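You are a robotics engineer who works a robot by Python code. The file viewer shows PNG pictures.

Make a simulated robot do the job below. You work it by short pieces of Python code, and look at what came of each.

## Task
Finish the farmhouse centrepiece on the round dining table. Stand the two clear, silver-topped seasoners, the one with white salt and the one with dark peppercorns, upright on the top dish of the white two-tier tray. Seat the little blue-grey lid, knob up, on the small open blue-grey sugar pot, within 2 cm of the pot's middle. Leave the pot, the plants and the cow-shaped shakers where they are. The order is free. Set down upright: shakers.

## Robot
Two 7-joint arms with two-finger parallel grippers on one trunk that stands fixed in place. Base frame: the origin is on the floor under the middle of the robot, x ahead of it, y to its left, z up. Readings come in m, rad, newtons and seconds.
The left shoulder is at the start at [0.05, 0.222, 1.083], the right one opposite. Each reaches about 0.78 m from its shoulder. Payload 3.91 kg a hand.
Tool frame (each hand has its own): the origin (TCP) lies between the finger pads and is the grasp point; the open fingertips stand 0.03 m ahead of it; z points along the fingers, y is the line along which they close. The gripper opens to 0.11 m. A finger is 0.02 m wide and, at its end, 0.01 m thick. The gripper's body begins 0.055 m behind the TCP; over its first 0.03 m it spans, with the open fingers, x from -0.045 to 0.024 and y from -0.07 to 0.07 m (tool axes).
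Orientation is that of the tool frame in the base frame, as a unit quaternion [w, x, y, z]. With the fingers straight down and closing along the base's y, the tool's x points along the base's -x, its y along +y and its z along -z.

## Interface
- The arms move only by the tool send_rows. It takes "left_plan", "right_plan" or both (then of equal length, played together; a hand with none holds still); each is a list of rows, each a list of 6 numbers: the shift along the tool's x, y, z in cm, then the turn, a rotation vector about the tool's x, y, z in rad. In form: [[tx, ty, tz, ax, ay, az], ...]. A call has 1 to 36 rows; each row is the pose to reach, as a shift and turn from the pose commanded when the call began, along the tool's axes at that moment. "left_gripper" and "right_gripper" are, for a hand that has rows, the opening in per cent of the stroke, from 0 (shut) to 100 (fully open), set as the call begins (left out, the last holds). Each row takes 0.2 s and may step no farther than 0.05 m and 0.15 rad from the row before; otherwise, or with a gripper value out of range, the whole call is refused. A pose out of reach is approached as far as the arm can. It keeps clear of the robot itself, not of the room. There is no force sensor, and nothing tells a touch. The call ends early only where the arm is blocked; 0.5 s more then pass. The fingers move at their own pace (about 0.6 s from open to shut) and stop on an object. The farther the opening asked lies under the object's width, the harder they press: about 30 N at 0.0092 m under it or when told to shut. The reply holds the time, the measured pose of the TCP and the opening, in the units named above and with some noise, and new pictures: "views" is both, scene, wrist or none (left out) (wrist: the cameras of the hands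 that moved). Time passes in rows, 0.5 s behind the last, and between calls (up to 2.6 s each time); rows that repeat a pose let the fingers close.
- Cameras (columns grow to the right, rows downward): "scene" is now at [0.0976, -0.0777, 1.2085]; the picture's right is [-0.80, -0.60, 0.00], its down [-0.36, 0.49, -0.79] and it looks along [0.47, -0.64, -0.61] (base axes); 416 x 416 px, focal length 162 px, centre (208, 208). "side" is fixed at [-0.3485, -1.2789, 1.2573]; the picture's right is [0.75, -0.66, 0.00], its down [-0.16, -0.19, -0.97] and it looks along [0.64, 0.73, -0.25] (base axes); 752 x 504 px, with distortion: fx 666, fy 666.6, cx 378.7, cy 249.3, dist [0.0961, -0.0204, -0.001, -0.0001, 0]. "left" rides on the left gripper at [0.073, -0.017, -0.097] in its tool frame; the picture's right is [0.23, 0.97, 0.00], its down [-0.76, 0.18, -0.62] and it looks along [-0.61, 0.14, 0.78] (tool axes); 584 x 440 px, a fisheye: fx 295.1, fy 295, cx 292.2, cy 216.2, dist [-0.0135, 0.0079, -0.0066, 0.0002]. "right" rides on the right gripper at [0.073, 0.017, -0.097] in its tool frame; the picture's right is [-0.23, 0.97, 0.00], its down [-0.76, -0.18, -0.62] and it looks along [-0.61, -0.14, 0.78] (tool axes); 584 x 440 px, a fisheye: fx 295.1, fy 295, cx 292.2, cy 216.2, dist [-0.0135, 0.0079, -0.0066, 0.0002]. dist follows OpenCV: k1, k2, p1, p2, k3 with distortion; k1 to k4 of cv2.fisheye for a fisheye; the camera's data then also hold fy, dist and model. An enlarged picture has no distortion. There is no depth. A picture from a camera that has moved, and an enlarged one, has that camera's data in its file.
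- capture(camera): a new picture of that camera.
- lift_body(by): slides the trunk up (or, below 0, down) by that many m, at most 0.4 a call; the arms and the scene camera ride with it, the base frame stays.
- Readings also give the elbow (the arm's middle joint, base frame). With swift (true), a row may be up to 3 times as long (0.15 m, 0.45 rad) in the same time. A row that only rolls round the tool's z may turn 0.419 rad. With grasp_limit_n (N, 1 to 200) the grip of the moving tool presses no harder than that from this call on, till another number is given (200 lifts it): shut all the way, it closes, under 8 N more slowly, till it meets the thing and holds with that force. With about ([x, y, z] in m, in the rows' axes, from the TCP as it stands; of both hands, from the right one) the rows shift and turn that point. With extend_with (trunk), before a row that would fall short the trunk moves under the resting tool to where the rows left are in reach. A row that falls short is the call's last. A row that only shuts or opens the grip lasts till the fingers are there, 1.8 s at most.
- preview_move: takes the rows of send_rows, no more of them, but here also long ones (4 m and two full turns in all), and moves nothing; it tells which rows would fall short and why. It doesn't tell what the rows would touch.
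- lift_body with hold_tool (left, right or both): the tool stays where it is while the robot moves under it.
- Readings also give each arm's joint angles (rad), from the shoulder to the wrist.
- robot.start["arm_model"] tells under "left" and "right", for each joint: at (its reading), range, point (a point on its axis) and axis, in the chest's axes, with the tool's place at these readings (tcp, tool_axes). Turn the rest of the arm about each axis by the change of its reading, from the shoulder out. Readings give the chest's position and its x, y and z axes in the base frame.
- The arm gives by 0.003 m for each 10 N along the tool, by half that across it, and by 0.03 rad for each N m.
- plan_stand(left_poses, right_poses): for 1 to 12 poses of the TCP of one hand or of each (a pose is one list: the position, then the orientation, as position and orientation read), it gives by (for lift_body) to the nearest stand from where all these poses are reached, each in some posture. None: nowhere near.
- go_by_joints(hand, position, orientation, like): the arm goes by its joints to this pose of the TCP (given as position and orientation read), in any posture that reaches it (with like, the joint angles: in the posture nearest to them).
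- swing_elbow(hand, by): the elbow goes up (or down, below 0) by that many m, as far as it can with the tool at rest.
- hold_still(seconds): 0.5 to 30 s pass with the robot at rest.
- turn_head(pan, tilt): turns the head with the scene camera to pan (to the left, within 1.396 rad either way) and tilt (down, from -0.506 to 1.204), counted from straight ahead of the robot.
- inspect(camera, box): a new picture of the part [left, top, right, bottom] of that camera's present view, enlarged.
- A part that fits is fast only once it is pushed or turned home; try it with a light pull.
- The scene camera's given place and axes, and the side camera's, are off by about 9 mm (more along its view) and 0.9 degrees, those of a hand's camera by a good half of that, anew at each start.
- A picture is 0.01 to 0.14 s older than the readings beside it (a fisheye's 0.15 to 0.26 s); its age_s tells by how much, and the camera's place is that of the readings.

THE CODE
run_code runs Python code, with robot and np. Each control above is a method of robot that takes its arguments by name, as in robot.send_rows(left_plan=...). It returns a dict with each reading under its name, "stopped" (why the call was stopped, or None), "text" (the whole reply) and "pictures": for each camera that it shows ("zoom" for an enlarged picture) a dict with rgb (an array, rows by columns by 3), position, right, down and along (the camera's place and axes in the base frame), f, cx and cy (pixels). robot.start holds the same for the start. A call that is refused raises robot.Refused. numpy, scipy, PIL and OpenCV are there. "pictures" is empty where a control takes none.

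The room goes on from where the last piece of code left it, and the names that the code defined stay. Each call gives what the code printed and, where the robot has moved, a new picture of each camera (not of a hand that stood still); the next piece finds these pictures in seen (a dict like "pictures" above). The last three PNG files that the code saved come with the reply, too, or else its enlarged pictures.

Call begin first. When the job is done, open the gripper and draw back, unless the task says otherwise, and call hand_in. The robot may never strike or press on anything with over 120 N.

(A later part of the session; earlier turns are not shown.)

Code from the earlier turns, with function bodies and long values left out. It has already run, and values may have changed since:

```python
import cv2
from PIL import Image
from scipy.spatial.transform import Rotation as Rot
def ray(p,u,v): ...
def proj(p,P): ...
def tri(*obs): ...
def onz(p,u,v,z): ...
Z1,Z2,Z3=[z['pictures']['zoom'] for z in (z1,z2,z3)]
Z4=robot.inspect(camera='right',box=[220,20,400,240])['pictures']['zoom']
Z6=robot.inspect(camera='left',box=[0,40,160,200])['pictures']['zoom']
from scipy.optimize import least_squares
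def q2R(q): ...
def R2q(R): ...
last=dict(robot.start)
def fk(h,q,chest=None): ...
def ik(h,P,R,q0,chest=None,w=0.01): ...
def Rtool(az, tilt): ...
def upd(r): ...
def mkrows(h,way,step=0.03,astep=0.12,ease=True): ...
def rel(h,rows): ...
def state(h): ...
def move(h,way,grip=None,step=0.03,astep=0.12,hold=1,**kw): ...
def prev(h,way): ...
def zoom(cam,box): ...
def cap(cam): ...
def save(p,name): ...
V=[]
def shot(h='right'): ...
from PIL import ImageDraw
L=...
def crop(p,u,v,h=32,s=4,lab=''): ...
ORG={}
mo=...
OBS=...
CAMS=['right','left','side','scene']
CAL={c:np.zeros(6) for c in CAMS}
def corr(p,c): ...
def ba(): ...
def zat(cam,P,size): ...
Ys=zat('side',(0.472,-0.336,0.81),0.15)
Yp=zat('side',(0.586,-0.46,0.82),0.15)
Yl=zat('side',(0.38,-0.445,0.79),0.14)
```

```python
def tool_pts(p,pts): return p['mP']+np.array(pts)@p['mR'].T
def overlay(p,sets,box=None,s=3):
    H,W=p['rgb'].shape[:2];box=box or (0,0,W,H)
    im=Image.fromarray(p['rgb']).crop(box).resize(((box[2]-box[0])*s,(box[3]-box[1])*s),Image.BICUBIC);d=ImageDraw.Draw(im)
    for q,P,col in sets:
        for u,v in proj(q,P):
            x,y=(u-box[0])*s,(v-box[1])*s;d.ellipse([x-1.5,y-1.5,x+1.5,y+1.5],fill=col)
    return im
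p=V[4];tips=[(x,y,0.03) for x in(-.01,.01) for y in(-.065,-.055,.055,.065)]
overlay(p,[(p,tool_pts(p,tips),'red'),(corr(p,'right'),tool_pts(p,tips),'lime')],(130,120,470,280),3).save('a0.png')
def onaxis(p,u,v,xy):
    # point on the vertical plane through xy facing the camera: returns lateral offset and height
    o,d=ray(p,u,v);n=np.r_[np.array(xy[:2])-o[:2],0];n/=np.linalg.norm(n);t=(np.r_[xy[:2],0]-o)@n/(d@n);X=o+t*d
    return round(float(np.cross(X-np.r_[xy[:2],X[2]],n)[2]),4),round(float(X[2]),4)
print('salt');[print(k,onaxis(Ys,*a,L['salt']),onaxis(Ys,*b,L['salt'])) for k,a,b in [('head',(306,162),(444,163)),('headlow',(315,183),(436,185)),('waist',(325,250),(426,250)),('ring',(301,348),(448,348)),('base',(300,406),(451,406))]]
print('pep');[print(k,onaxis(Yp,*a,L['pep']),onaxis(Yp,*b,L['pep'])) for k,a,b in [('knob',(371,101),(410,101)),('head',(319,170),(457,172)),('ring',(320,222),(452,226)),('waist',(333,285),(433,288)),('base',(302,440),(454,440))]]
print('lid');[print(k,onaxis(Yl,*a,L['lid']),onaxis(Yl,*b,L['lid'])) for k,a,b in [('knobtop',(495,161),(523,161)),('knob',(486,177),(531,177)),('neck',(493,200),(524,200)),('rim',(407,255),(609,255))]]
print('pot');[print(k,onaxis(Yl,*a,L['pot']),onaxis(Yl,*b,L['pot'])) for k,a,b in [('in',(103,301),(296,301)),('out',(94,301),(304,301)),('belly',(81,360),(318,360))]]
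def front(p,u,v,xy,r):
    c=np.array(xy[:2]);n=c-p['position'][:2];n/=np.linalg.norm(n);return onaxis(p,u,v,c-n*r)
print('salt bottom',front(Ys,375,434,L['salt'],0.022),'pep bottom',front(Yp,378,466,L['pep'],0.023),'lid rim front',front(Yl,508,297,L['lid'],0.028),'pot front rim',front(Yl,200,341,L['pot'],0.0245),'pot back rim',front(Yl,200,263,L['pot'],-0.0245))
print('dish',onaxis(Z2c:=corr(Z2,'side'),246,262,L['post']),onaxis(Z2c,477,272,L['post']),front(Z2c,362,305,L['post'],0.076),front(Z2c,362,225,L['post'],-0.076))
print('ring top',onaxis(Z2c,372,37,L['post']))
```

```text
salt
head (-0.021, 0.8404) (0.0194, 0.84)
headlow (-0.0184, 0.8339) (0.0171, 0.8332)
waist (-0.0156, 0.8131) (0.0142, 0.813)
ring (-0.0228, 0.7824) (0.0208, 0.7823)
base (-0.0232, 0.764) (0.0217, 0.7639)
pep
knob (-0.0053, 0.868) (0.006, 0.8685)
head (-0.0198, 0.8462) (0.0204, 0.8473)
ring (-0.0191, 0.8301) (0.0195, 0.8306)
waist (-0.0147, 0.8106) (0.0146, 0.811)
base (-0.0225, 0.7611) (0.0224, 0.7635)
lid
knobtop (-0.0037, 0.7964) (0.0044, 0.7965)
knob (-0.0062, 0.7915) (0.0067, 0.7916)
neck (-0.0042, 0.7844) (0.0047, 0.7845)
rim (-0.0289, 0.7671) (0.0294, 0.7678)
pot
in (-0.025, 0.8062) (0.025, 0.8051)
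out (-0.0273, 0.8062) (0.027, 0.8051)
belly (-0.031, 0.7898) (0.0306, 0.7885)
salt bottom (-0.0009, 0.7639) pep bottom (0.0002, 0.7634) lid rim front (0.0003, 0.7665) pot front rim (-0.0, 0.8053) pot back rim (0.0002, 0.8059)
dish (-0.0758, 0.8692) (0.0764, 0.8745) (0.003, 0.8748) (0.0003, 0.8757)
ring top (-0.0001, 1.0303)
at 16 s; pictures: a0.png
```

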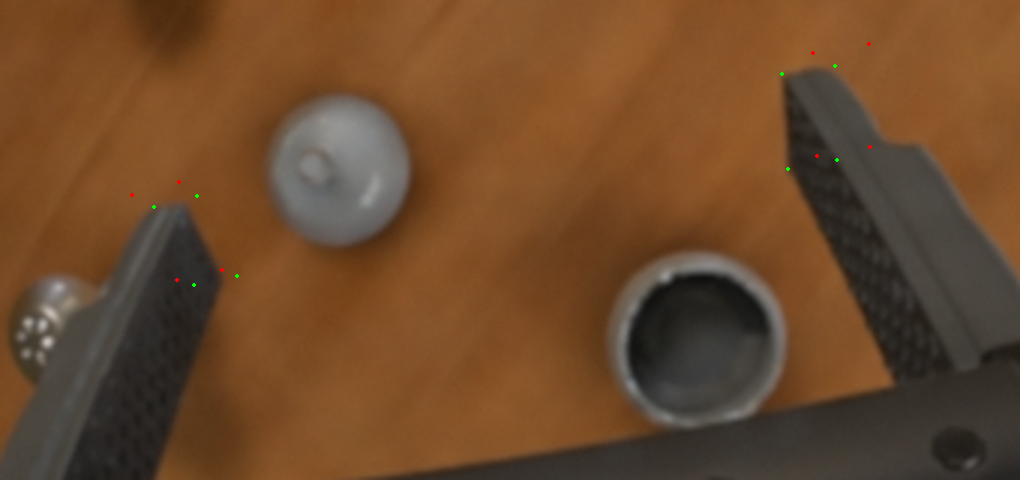

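```python
FIX=[('right',V[4],tool_pts(V[4],[t])[0],u,v) for t,u,v in [((.01,.055,.03),391,144.5),((-.01,.055,.03),393,176.7),((.01,-.055,.03),192,187.5),((-.01,-.055,.03),204,212.3)]]
for c,p,X,u,v in FIX: print(proj(corr(p,c),X).round(1),u,v)
def ba(verbose=True):
    names=list(L)
    def f(x,pr=False):
        C={c:x[6*i:6*i+6] for i,c in enumerate(CAMS)};X={n:x[24+3*i:27+3*i] for i,n in enumerate(names)};r=[]
        for c,p,n,u,v in OBS+FIX:
            q=corr(p,C[c]);o,d=ray(q,u,v);fx=not isinstance(n,str);e=np.cross((n if fx else X[n])-o,d);r+=list(e/(0.0006 if fx else 0.001))
            if pr:print(c,'fix' if fx else n,round(np.linalg.norm(e)*1000,1),end='; ')
        for c in CAMS:
            s=0.55 if c in('left','right') else 1
            r+=list(C[c][:3]/(np.array([.005,.005,.01])*s))+list(C[c][3:]/(0.01*s))
        return np.array(r)
    s=least_squares(f,np.r_[np.concatenate([CAL[c] for c in CAMS]),np.concatenate([L[n] for n in names])]);f(s.x,verbose);print()
    sd=np.sqrt(np.diag(np.linalg.inv(s.jac.T@s.jac)))
    for i,c in enumerate(CAMS):CAL[c]=s.x[6*i:6*i+6];print(c,CAL[c].round(4),sd[6*i:6*i+6].round(4))
    for i,n in enumerate(names):L[n]=s.x[24+3*i:27+3*i];print(n,L[n].round(4),sd[24+3*i:27+3*i].round(4))
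ba()
Rp=Rtool(-30,45);Gp=np.array([L['pep'][0],L['pep'][1],0.843])
post=np.array([0.491,-0.664])
for az,pa in [(-90,60),(-90,70),(-100,65),(-110,60),(-10,190),(-20,200),(0,195)]:
    P=np.r_[post+0.04*np.array([np.cos(np.radians(pa)),np.sin(np.radians(pa))]),0.947]
    print(az,pa,P.round(3),prev('right',[(P+[0,0,.04],Rtool(az,45)),(P,Rtool(az,45))]))
print(prev('right',[(Gp+[-.04,.02,.12],Rp),(Gp-0.07*Rp[:,2],Rp),(Gp,Rp)]))
```

```text
[[390.7 144.7]] 391 144.5
[[392.7 176.4]] 393 176.7
[[195.8 185.3]] 192 187.5
[[209.  212.1]] 204 212.3
right lid 1.7; right pot 2.0; right lid 1.5; right salt 2.8; right pep 1.7; right pot 1.3; right lid 0.8; right salt 2.0; right pep 1.5; right post 1.0; right lid 0.7; right salt 0.4; right pep 1.6; right post 0.4; right lid 0.8; right salt 1.1; right pep 0.8; right pot 1.4; right post 0.6; right lid 0.2; right salt 0.1; right pep 1.0; right pot 0.5; side lid 0.4; side salt 0.7; side pep 0.3; side pot 0.5; side post 0.2; side ring 0.2; side low 0.2; scene lid 0.8; scene salt 0.7; scene pep 0.7; scene pot 0.8; scene post 1.2; scene ring 0.2; scene low 0.2; left lid 1.3; left salt 1.2; left pep 0.4; left pot 1.4; left low 0.1; right ring 0.3; right fix 0.4; right fix 0.4; right fix 0.9; right fix 1.4; 
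right [ 0.0035 -0.0019 -0.0106 -0.0026 -0.0087  0.0027] [0.0005 0.0005 0.0007 0.0018 0.0018 0.0024]
left [-0.0031 -0.0031  0.0005 -0.0002 -0.0012  0.0024] [0.0019 0.0018 0.0025 0.004  0.0039 0.0032]
side [-0.0011  0.0012  0.0019 -0.0054  0.0013  0.0021] [0.0041 0.004  0.0047 0.0033 0.0033 0.0045]
scene [ 0.0026  0.0014  0.0118 -0.008  -0.0037 -0.0174] [0.003  0.003  0.0027 0.0045 0.0046 0.0036]
lid [ 0.4442 -0.4295  0.7914] [0.0004 0.0004 0.0013]
salt [ 0.4702 -0.3378  0.8533] [0.0005 0.0005 0.0012]
pep [ 0.5858 -0.4624  0.8658] [0.0008 0.0006 0.0012]
pot [ 0.3021 -0.465   0.8037] [0.0005 0.0006 0.0013]
post [ 0.4914 -0.6641  0.864 ] [0.0007 0.001  0.0013]
ring [ 0.4916 -0.6654  1.013 ] [0.0011 0.0012 0.0013]
low [ 0.4901 -0.6636  0.7648] [0.0011 0.0013 0.0016]
-90 60 [ 0.511 -0.629  0.947] every row is in reach
-90 70 [ 0.505 -0.626  0.947] every row is in reach
-100 65 [ 0.508 -0.628  0.947] every row is in reach
-110 60 [ 0.511 -0.629  0.947] every row is in reach
-10 190 [ 0.452 -0.671  0.947] every row is in reach
-20 200 [ 0.453 -0.678  0.947] every row is in reach
0 195 [ 0.452 -0.674  0.947] every row is in reach
every row is in reach
at 16 s; pictures: scene, side
```

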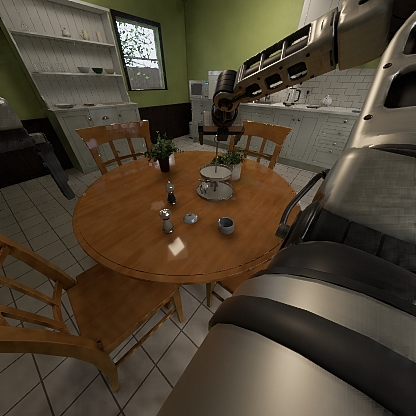

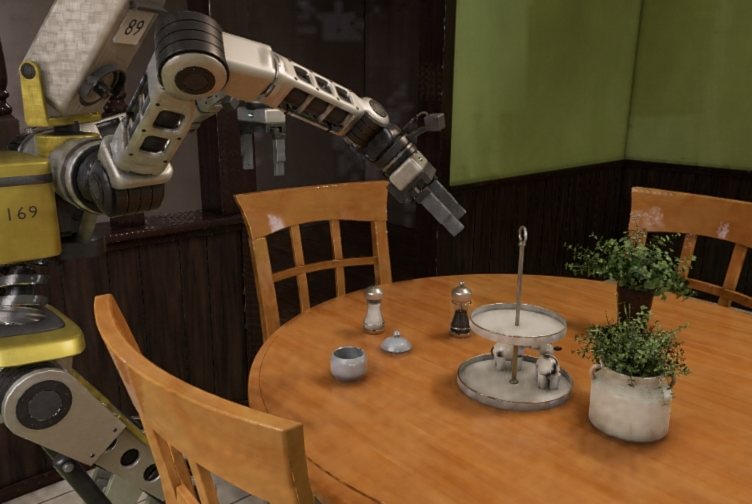

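```python
Rs=Rtool(-10,45);Gs=np.array([0.4702,-0.3378,0.838])
print(prev('right',[((0.42,-0.35,1.0),Rs),(Gs-0.07*Rs[:,2],Rs),(Gs,Rs)]))
move('right',[((0.42,-0.35,1.0),Rs),(Gs-0.065*Rs[:,2],Rs)],grip=70,hold=2)
p=shot();pc=corr(p,'right')
def circ(c,r,n=24): a=np.arange(n)*2*np.pi/n;return np.array(c)+r*np.stack([np.cos(a),np.sin(a),0*a],1)
overlay(p,[(pc,circ(Gs,0.0202),'lime'),(pc,[L['salt']],'red'),(pc,circ((Gs[0],Gs[1],0.765),0.0225),'cyan')],(170,60,430,280),3).save('a0.png')
```

```text
every row is in reach
right t 19.2 P [ 0.4254 -0.3286  0.8851] err mm [0.5 1.2 1.1] rot err [-0.001  0.005 -0.006] gap 0.0769 q [-0.597, 2.016, 0.164, 2.344, -2.615, 0.878, 1.765] elbow [0.1396, -0.4891, 1.1792] stopped None
at 19 s; pictures: scene, right, side, a0.png
```

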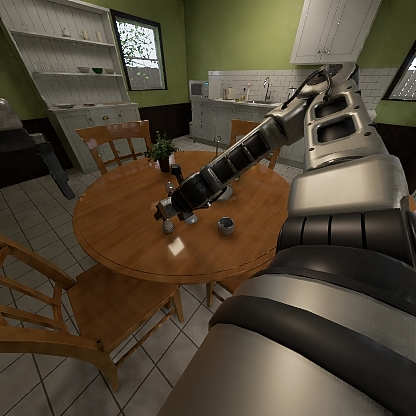

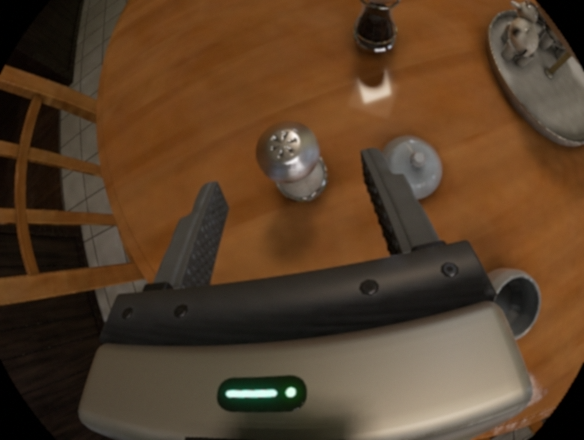

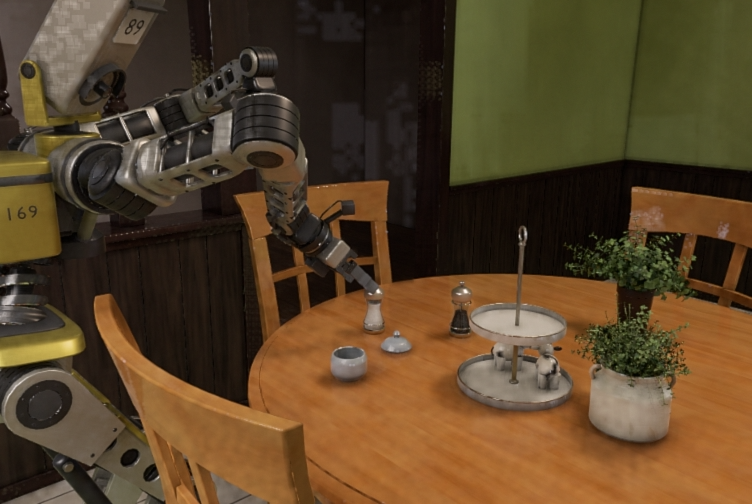

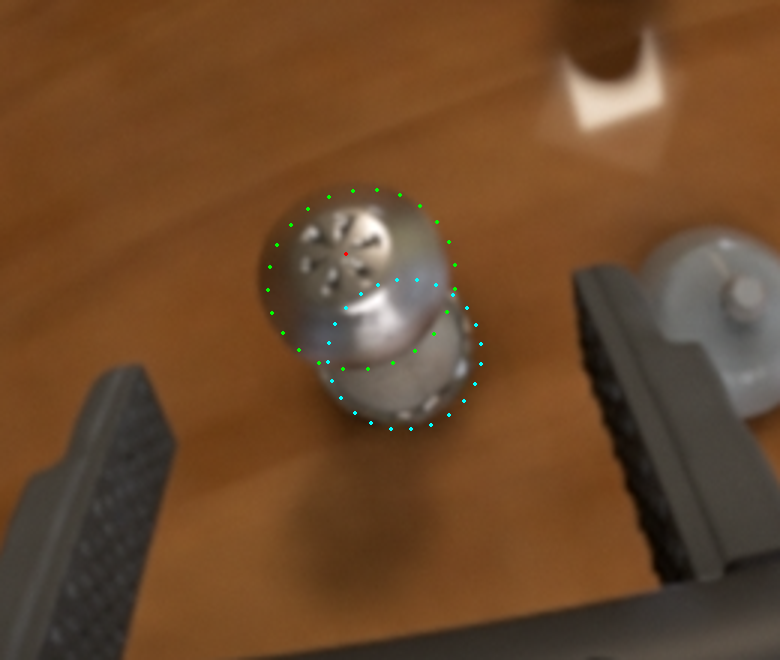

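```python
print(onz(pc,170+353/3,60+275/3,0.838))
Gs=np.array([0.4708,-0.3362,0.838])
move('right',[(Gs,Rs)],step=0.015,hold=2)
p=shot();pc=corr(p,'right')
overlay(p,[(pc,circ(Gs,0.0202),'lime'),(pc,circ((Gs[0],Gs[1],0.765),0.0225),'cyan')],(170,100,430,320),3).save('a0.png')
y=zat('side',(0.465,-0.336,0.82),0.17);overlay(y,[(y,[Gs],'red')],s=1).save('a1.png')
```

```text
[ 0.4712 -0.3365  0.838 ]
right t 21.3 P [ 0.4723 -0.336   0.8361] err mm [ 1.5  0.2 -1.9] rot err [-0.001  0.005 -0.006] gap 0.0769 q [-0.935, 2.133, 0.346, 2.114, -2.723, 0.778, 1.901] elbow [0.1949, -0.4718, 1.1651] stopped None
at 21 s; pictures: scene, right, side, a0.png, a1.png
```

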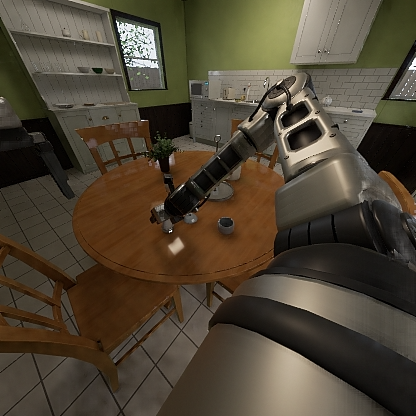

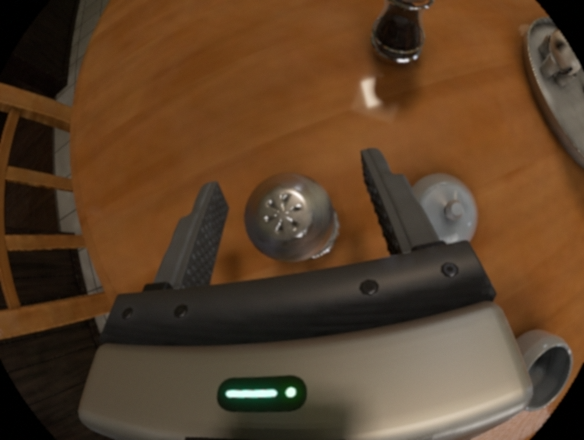

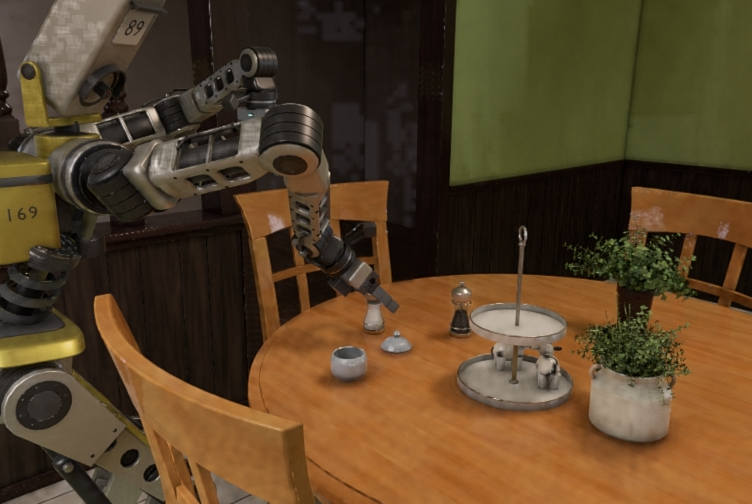

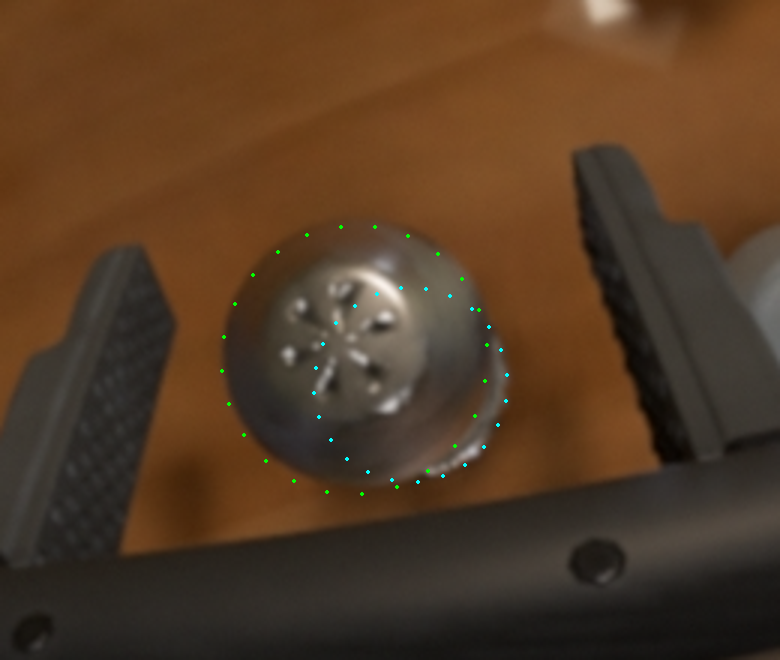

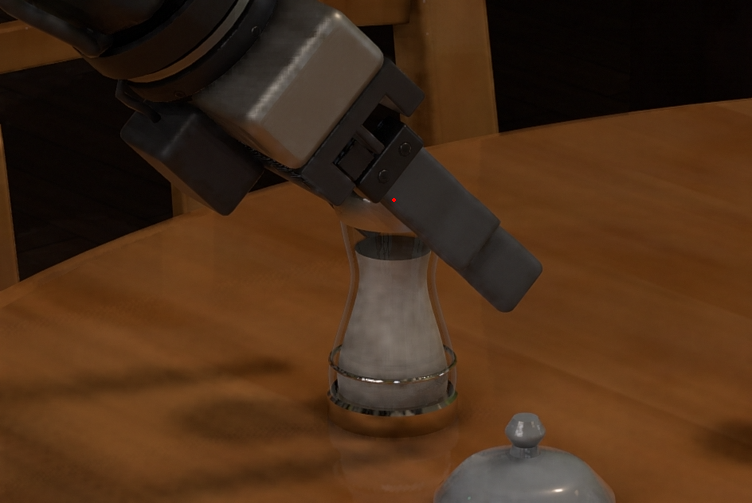

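```python
move('right',[(Gs,Rs)],grip=0,hold=6,grasp_limit_n=20)
p=shot();save(p,'a0.png');zs_grasp=last['right_position'][2]
move('right',[(Gs+[0,0,0.03],Rs)],step=0.01,hold=2)
y=zat('side',(0.465,-0.336,0.84),0.19);overlay(y,[(y,circ((Gs[0],Gs[1],0.7625+0.03),0.0225),'cyan')],s=1).save('a1.png')
```

```text
right t 24.3 P [ 0.4724 -0.3359  0.8362] err mm [ 1.6  0.3 -1.8] rot err [-0.003  0.005 -0.005] gap 0.0399 q [-0.935, 2.133, 0.346, 2.114, -2.721, 0.778, 1.901] elbow [0.1897, -0.4714, 1.1653] stopped None
right t 26.0 P [ 0.4716 -0.3374  0.8668] err mm [ 0.8 -1.2 -1.2] rot err [-0.001  0.005 -0.006] gap 0.0399 q [-0.796, 2.126, 0.3, 2.154, -2.604, 0.775, 1.812] elbow [0.179, -0.4734, 1.1818] stopped None
at 26 s; pictures: scene, right, side, a0.png, a1.png
```

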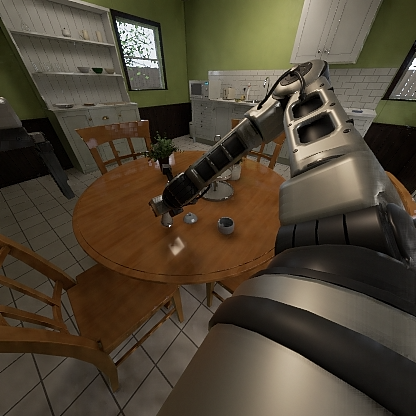

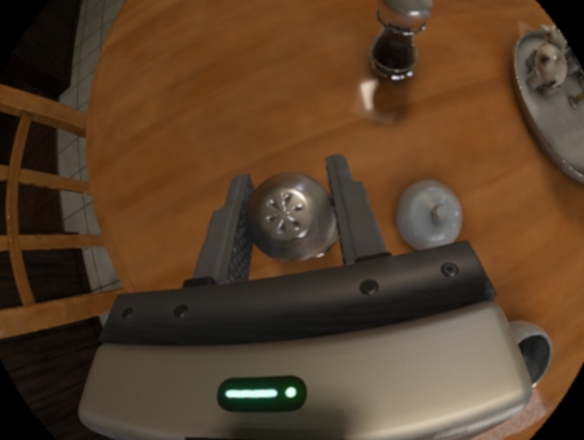

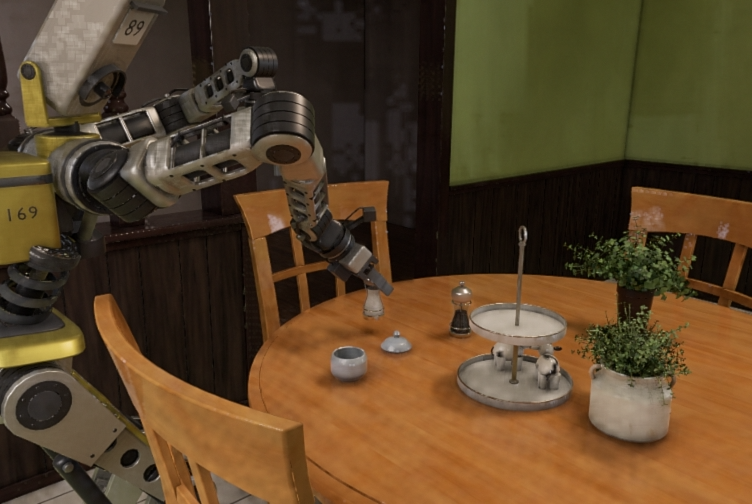

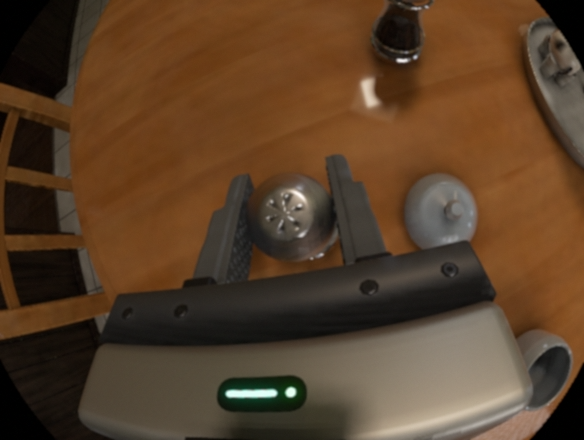

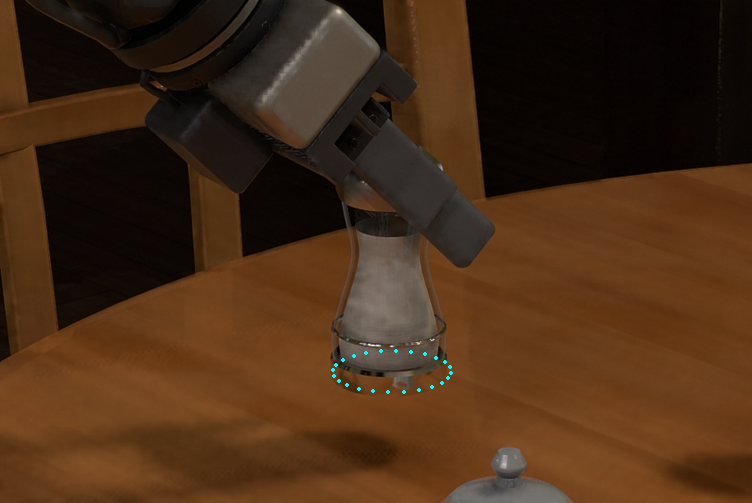

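```python
post=L['post'][:2].copy()
A=post+0.04*np.array([np.cos(np.radians(200)),np.sin(np.radians(200))]);RA=Rtool(0,45)
way=[((0.46,-0.35,0.98),Rs),((0.40,-0.55,0.985),RA),((0.41,-0.678,0.985),RA),(np.r_[A,0.972],RA)]
print(prev('right',way))
move('right',way,step=0.02,hold=3)
p=shot();pc=corr(p,'right')
overlay(p,[(pc,circ((*post,0.8735),0.076,48),'lime'),(pc,[L['post'],L['ring']],'red'),(pc,circ((*A,0.864),0.0225),'cyan')],(150,20,450,300),3).save('a0.png')
y=zat('side',(0.475,-0.67,0.92),0.2);overlay(y,[(y,circ((*A,0.864),0.0225),'cyan'),(y,circ((*A,last['right_position'][2]-0.0742),0.0225),'yellow'),(y,circ((*post,0.8735),0.076,48),'lime')],s=1).save('a1.png')
```

```text
every row is in reach
right t 34.1 P [ 0.4515 -0.6772  0.9701] err mm [-2.4  0.6 -1.9] rot err [-0.001  0.001 -0.007] gap 0.0399 q [0.754, 1.529, -0.618, 1.037, -1.246, 0.997, -0.614] elbow [0.0752, -0.5207, 1.0756] stopped None
at 34 s; pictures: scene, right, side, a0.png, a1.png
```

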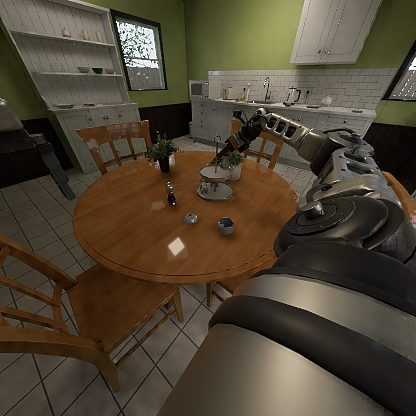

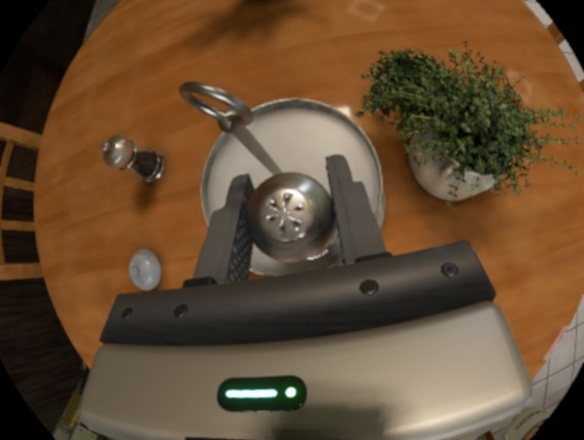

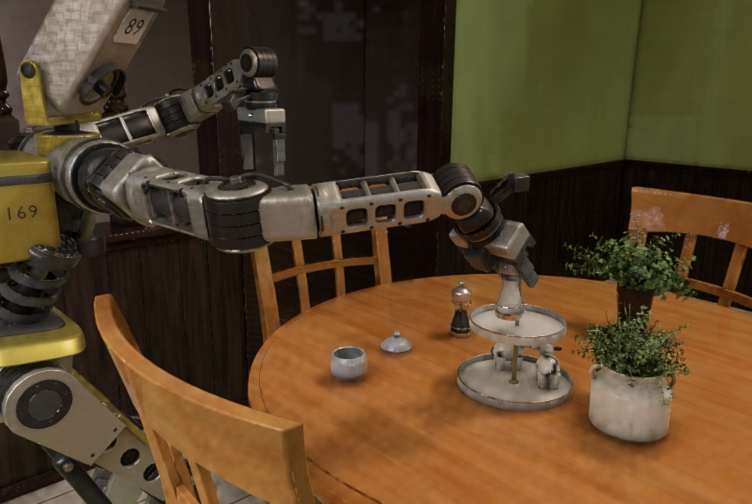

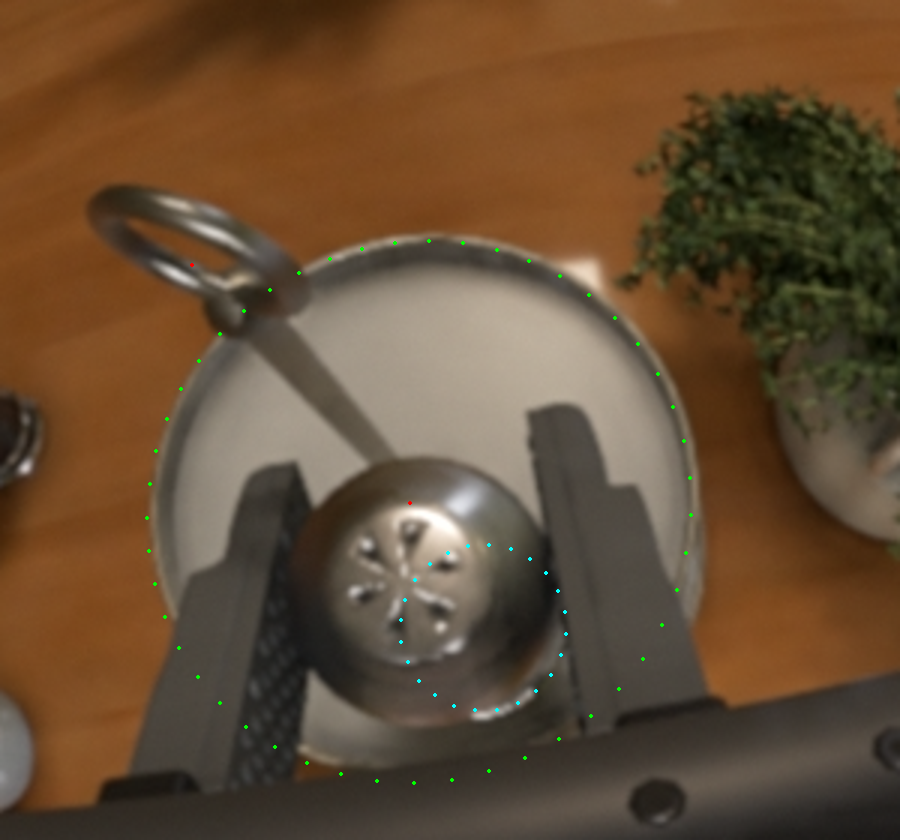

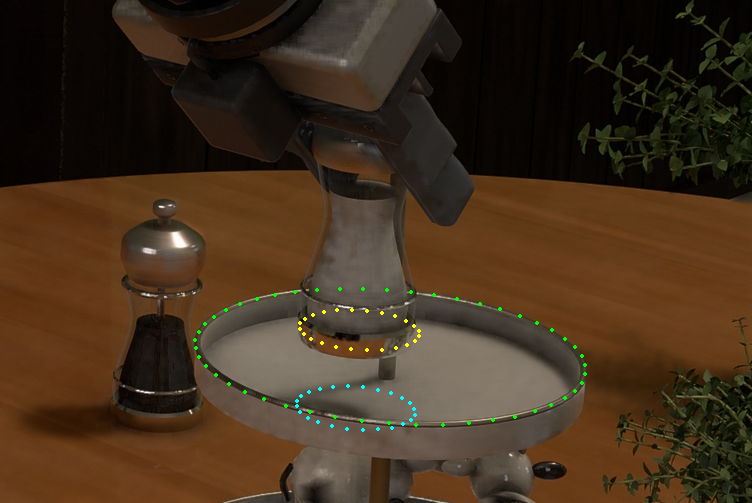

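```python
A2=A+[0.003,0.0]
move('right',[(np.r_[A2,0.9455],RA)],step=0.008,hold=2)
p=shot();save(p,'a0.png')
def look_dish(xy,off):
    y=zat('side',(xy[0],xy[1],0.895),0.12);m=last['right_position']
    overlay(y,[(y,circ((m[0],m[1],0.864),0.0225),'cyan'),(y,circ((m[0],m[1],m[2]-off),0.0225),'yellow')],s=1).save('a1.png')
    y2=zat('scene',(0.48,-0.66,0.90),0.2);save(y2,'a2.png');return y,y2
ya=look_dish(A2,0.0755)
```

```text
right t 35.8 P [ 0.4551 -0.6775  0.9458] err mm [-1.8  0.3  0.3] rot err [-0.001  0.001 -0.007] gap 0.0399 q [0.7, 1.52, -0.649, 1.031, -1.19, 0.923, -0.649] elbow [0.0785, -0.5194, 1.0754] stopped None
at 36 s; pictures: scene, right, side, a0.png, a1.png, a2.png
```

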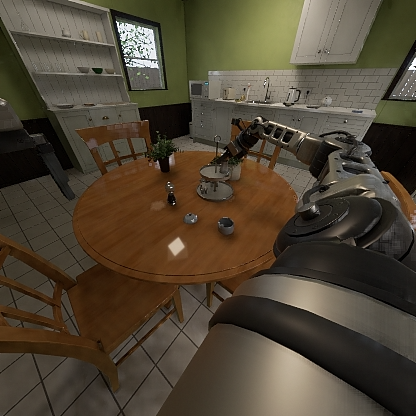

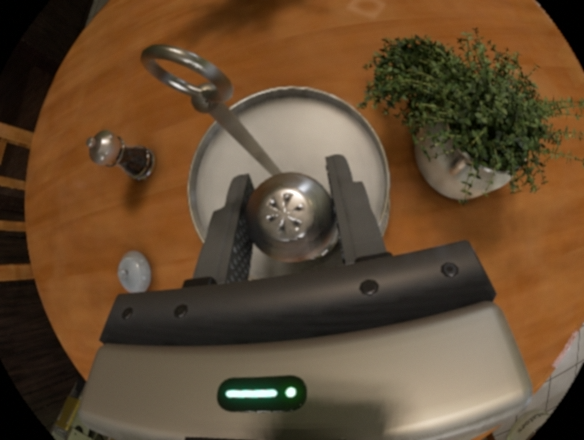

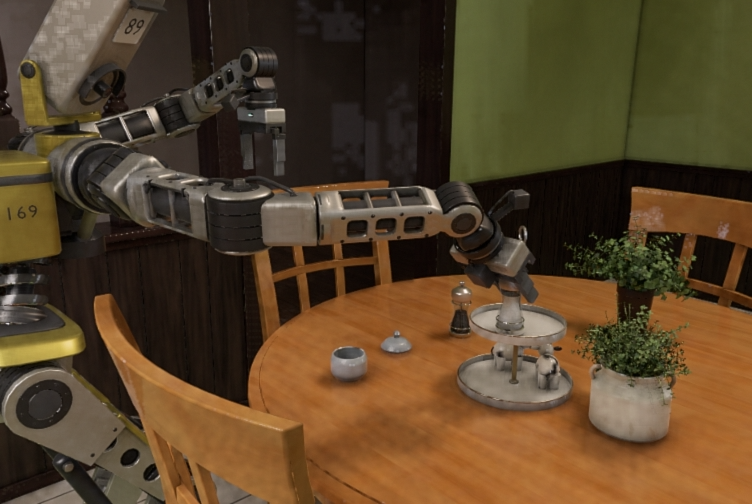

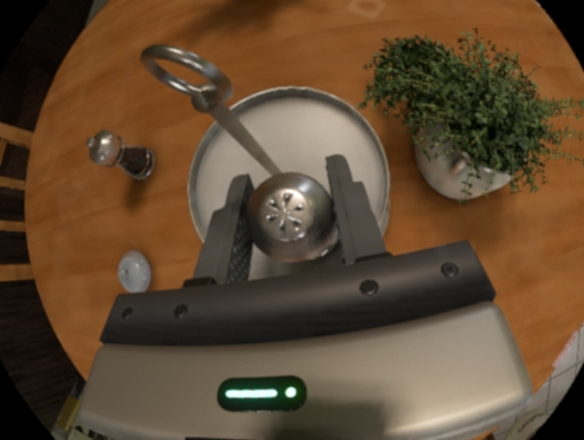

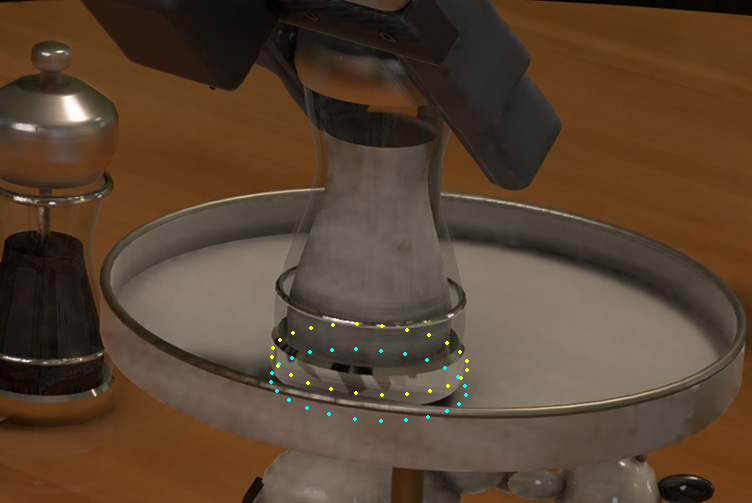

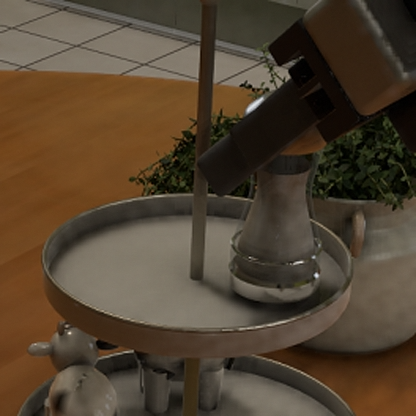

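```python
def gray(p): return cv2.cvtColor(p['rgb'],cv2.COLOR_RGB2GRAY).astype(np.float32)
def track(a,b,box,m=40):
    x0,y0,x1,y1=box;T=gray(a)[y0:y1,x0:x1];X0,Y0=max(0,x0-m),max(0,y0-m);I=gray(b)[Y0:y1+m,X0:x1+m]
    r=cv2.matchTemplate(I,T,cv2.TM_CCOEFF_NORMED);j,i=np.unravel_index(r.argmax(),r.shape)
    def sub(v,k):return k+(0.5*(v[k-1]-v[k+1])/(v[k-1]-2*v[k]+v[k+1]) if 0<k<len(v)-1 else 0)
    return round(float(sub(r[j],i)+X0-x0),1),round(float(sub(r[:,i],j)+Y0-y0),1),round(float(r.max()),2)
bx=[455,265,575,345];y0=zoom('side',bx);save(y0,'a0.png')
uv=proj(corr(y0,'side'),[[0.455,-0.6775,0.886]])[0].astype(int);print(uv,y0['f'])
tb=(uv[0]-95,uv[1]-25,uv[0]+95,uv[1]+55)
rimu=proj(corr(y0,'side'),[[0.4914+0.057,-0.664-0.05,0.872]])[0].astype(int);rb=(rimu[0]-60,rimu[1]-40,min(750,rimu[0]+15),rimu[1]+50)
for z in(0.944,0.9425,0.941):
    move('right',[(np.r_[A2,z],RA)],hold=1);y1=zoom('side',bx);print(z,'salt',track(y0,y1,tb),'tray',track(y0,y1,rb))
save(y1,'a1.png')
```

```text
[347 340] 4207.1
right t 36.5 P [ 0.4557 -0.6784  0.9428] err mm [-1.2 -0.6 -1.2] rot err [-0.001  0.001 -0.007] gap 0.0399 q [0.7, 1.515, -0.649, 1.025, -1.19, 0.923, -0.654] elbow [0.0812, -0.5165, 1.0722] stopped None
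0.944 salt (3.1, 6.3, 0.95) tray (0.0, -0.0, 0.99)
right t 37.0 P [ 0.4567 -0.679   0.9409] err mm [-0.2 -1.2 -1.6] rot err [-0.001  0.001 -0.007] gap 0.0399 q [0.696, 1.515, -0.649, 1.025, -1.189, 0.92, -0.656] elbow [0.0812, -0.5165, 1.0722] stopped None
0.9425 salt (3.3, 9.7, 0.93) tray (0.0, -0.0, 0.99)
right t 37.5 P [ 0.4547 -0.6775  0.9416] err mm [-2.2  0.3  0.6] rot err [-0.    -0.003 -0.004] gap 0.0399 q [0.689, 1.52, -0.653, 1.031, -1.178, 0.909, -0.656] elbow [0.0795, -0.5195, 1.0718] stopped None
0.941 salt (0.2, 13.6, 0.94) tray (-0.0, 0.1, 0.99)
at 38 s; pictures: scene, right, side, a0.png, a1.png
```

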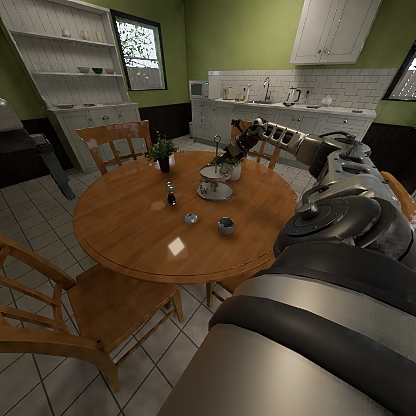

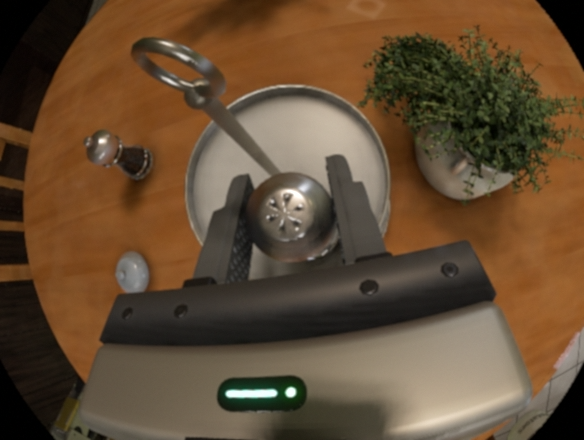

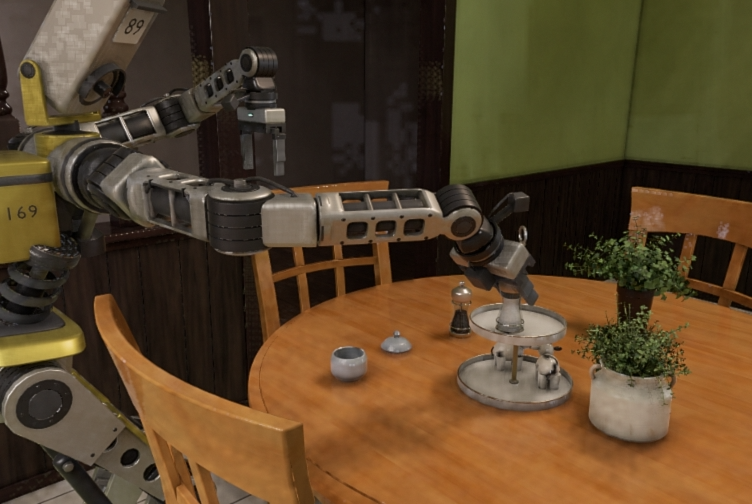

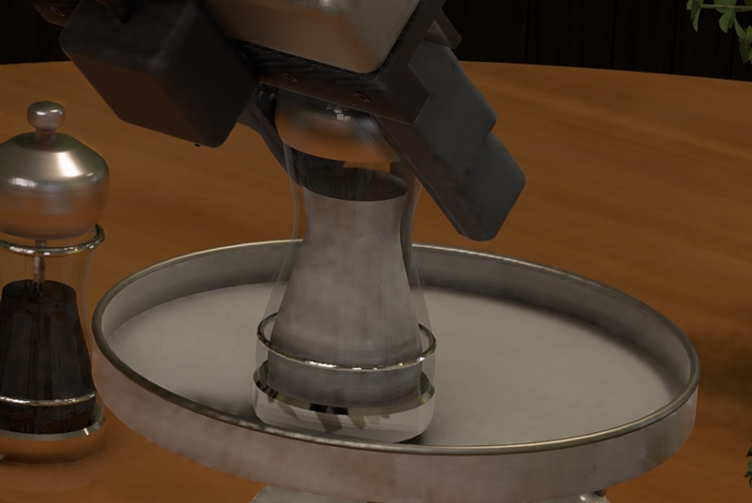

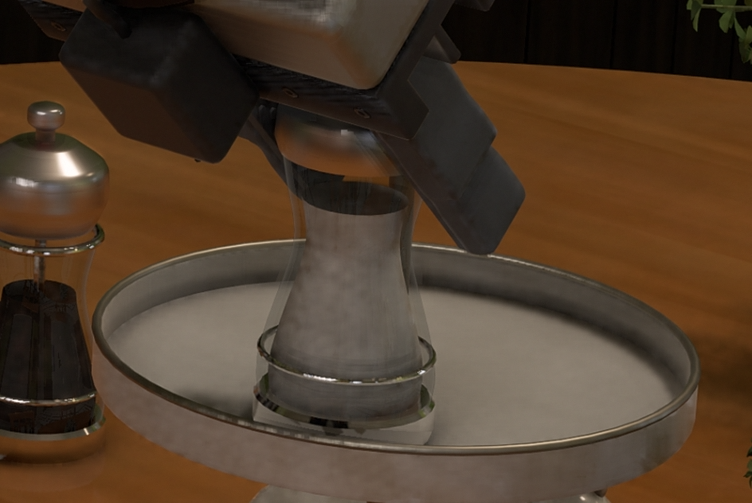

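```python
for z in(0.9395,):
    move('right',[(np.r_[A2,z],RA)],hold=2);y1=zoom('side',bx);print(z,'salt',track(y0,y1,tb),'tray',track(y0,y1,rb))
save(y1,'a1.png');save(zat('scene',(0.48,-0.66,0.90),0.2),'a2.png')
```

```text
right t 38.2 P [ 0.4547 -0.6775  0.9416] err mm [-2.2  0.3  2.1] rot err [-0.002 -0.003 -0.005] gap 0.0399 q [0.689, 1.518, -0.653, 1.03, -1.178, 0.909, -0.656] elbow [0.0795, -0.5195, 1.0718] stopped None
0.9395 salt (-0.5, 13.7, 0.93) tray (0.1, -0.0, 0.99)
at 38 s; pictures: scene, side, a1.png, a2.png
```

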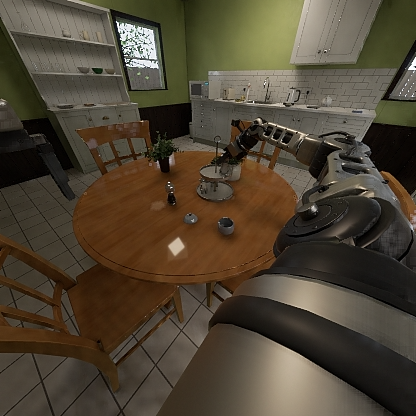

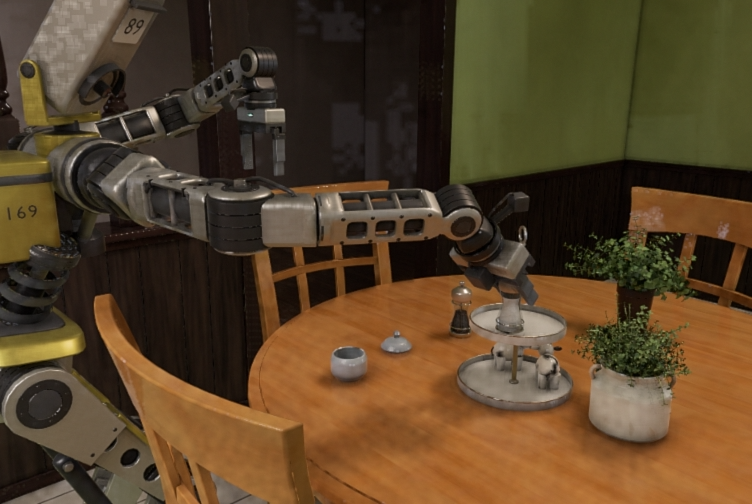

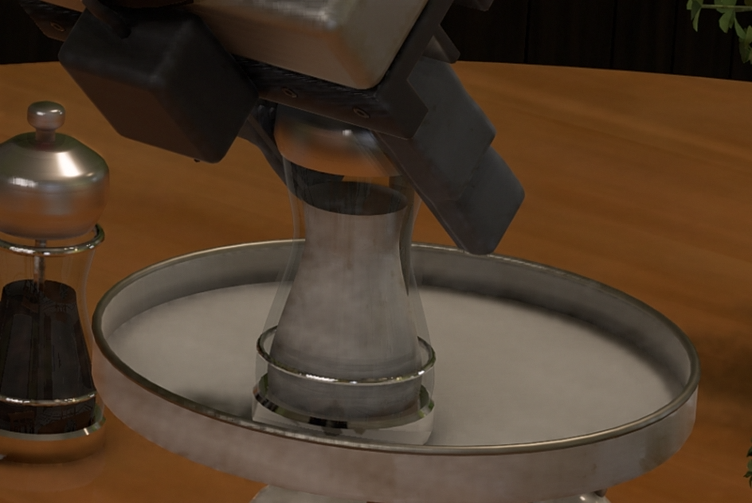

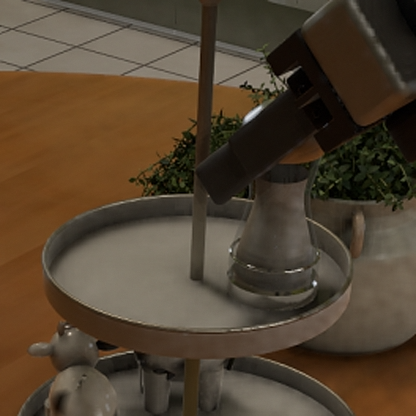

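```python
PA=np.r_[A2,0.9407]
move('right',[(PA,RA)],hold=0)
move('right',[(PA,RA)],grip=58,hold=5)
y1=zoom('side',bx);print('salt',track(y0,y1,tb),'tray',track(y0,y1,rb))
assert last['right_finger_gap']>0.055
move('right',[(PA-0.08*RA[:,2],RA)],step=0.015,hold=2)
y1=zoom('side',bx);print('salt',track(y0,y1,tb),'tray',track(y0,y1,rb));save(y1,'a1.png');shot();
```

```text
right t 38.6 P [ 0.4547 -0.6775  0.9416] err mm [-2.2  0.3  0.9] rot err [-0.002 -0.003 -0.005] gap 0.0399 q [0.689, 1.52, -0.653, 1.03, -1.18, 0.911, -0.656] elbow [0.0795, -0.5195, 1.0718] stopped None
right t 40.2 P [ 0.4557 -0.6767  0.9405] err mm [-1.2  1.1 -0.2] rot err [-0.002 -0.003 -0.005] gap 0.0637 q [0.688, 1.52, -0.654, 1.031, -1.176, 0.908, -0.656] elbow [0.0795, -0.5195, 1.0718] stopped None
salt (-0.3, 13.8, 0.91) tray (0.1, -0.0, 0.99)
right t 42.3 P [ 0.4005 -0.6784  0.9969] err mm [ 0.2 -0.6 -0.4] rot err [-0.002 -0.003 -0.005] gap 0.0637 q [0.674, 1.808, -0.796, 1.206, -0.885, 0.88, -0.703] elbow [0.028, -0.5171, 1.1372] stopped None
salt (-0.4, 13.8, 0.9) tray (-0.0, -0.0, 0.99)
at 42 s; pictures: scene, right, side, a1.png
```

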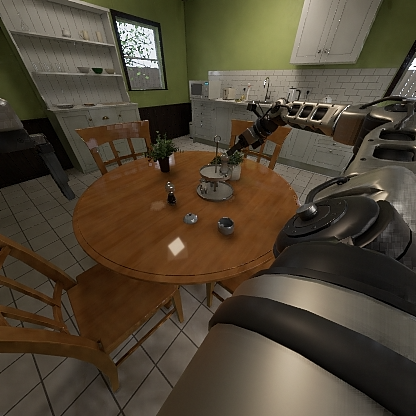

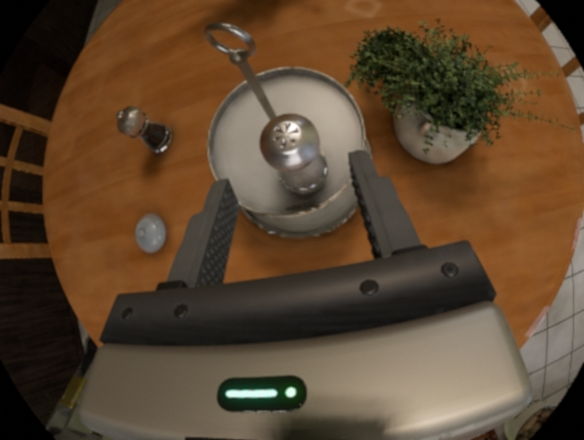

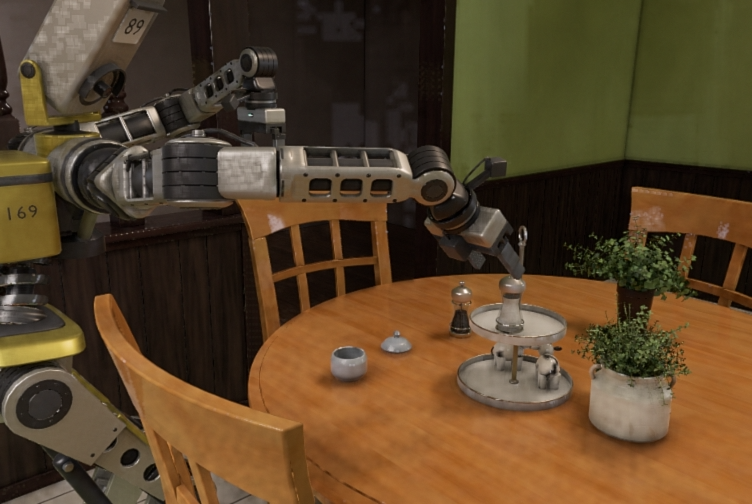

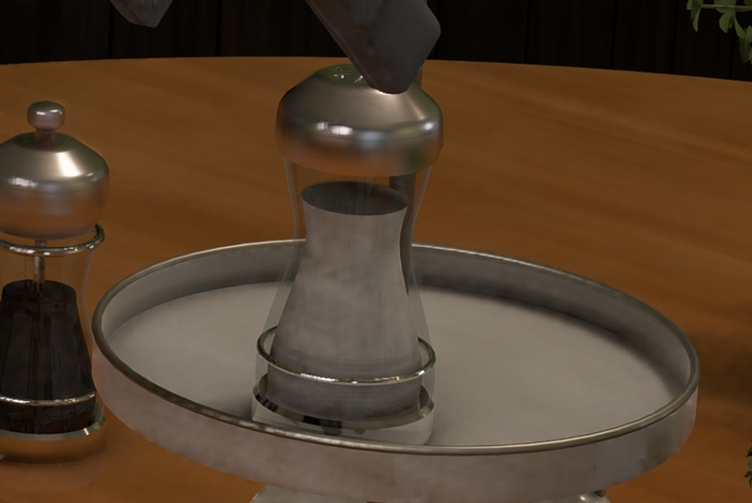

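```python
Rp=Rtool(-30,45);Gp=np.array([0.5858,-0.4624,0.8455])
way=[((0.385,-0.66,1.02),RA),((0.42,-0.48,1.0),Rtool(-20,45)),((0.51,-0.42,0.94),Rp),(Gp-0.065*Rp[:,2],Rp)]
print(prev('right',way+[(Gp,Rp)]))
move('right',way,grip=70,hold=2)
p=shot();pc=corr(p,'right')
overlay(p,[(pc,circ(Gp,0.0202),'lime'),(pc,[L['pep']],'red'),(pc,circ((Gp[0],Gp[1],0.765),0.0225),'cyan')],(170,60,430,280),3).save('a0.png')
```

```text
every row is in reach
right t 48.0 P [ 0.5453 -0.4404  0.8891] err mm [-0.7 -1.  -2.4] rot err [0.001 0.005 0.002] gap 0.0767 q [-0.826, 2.328, 0.23, 1.719, -2.215, 0.632, 1.792] elbow [0.2174, -0.4358, 1.209] stopped None
at 48 s; pictures: scene, right, side, a0.png
```

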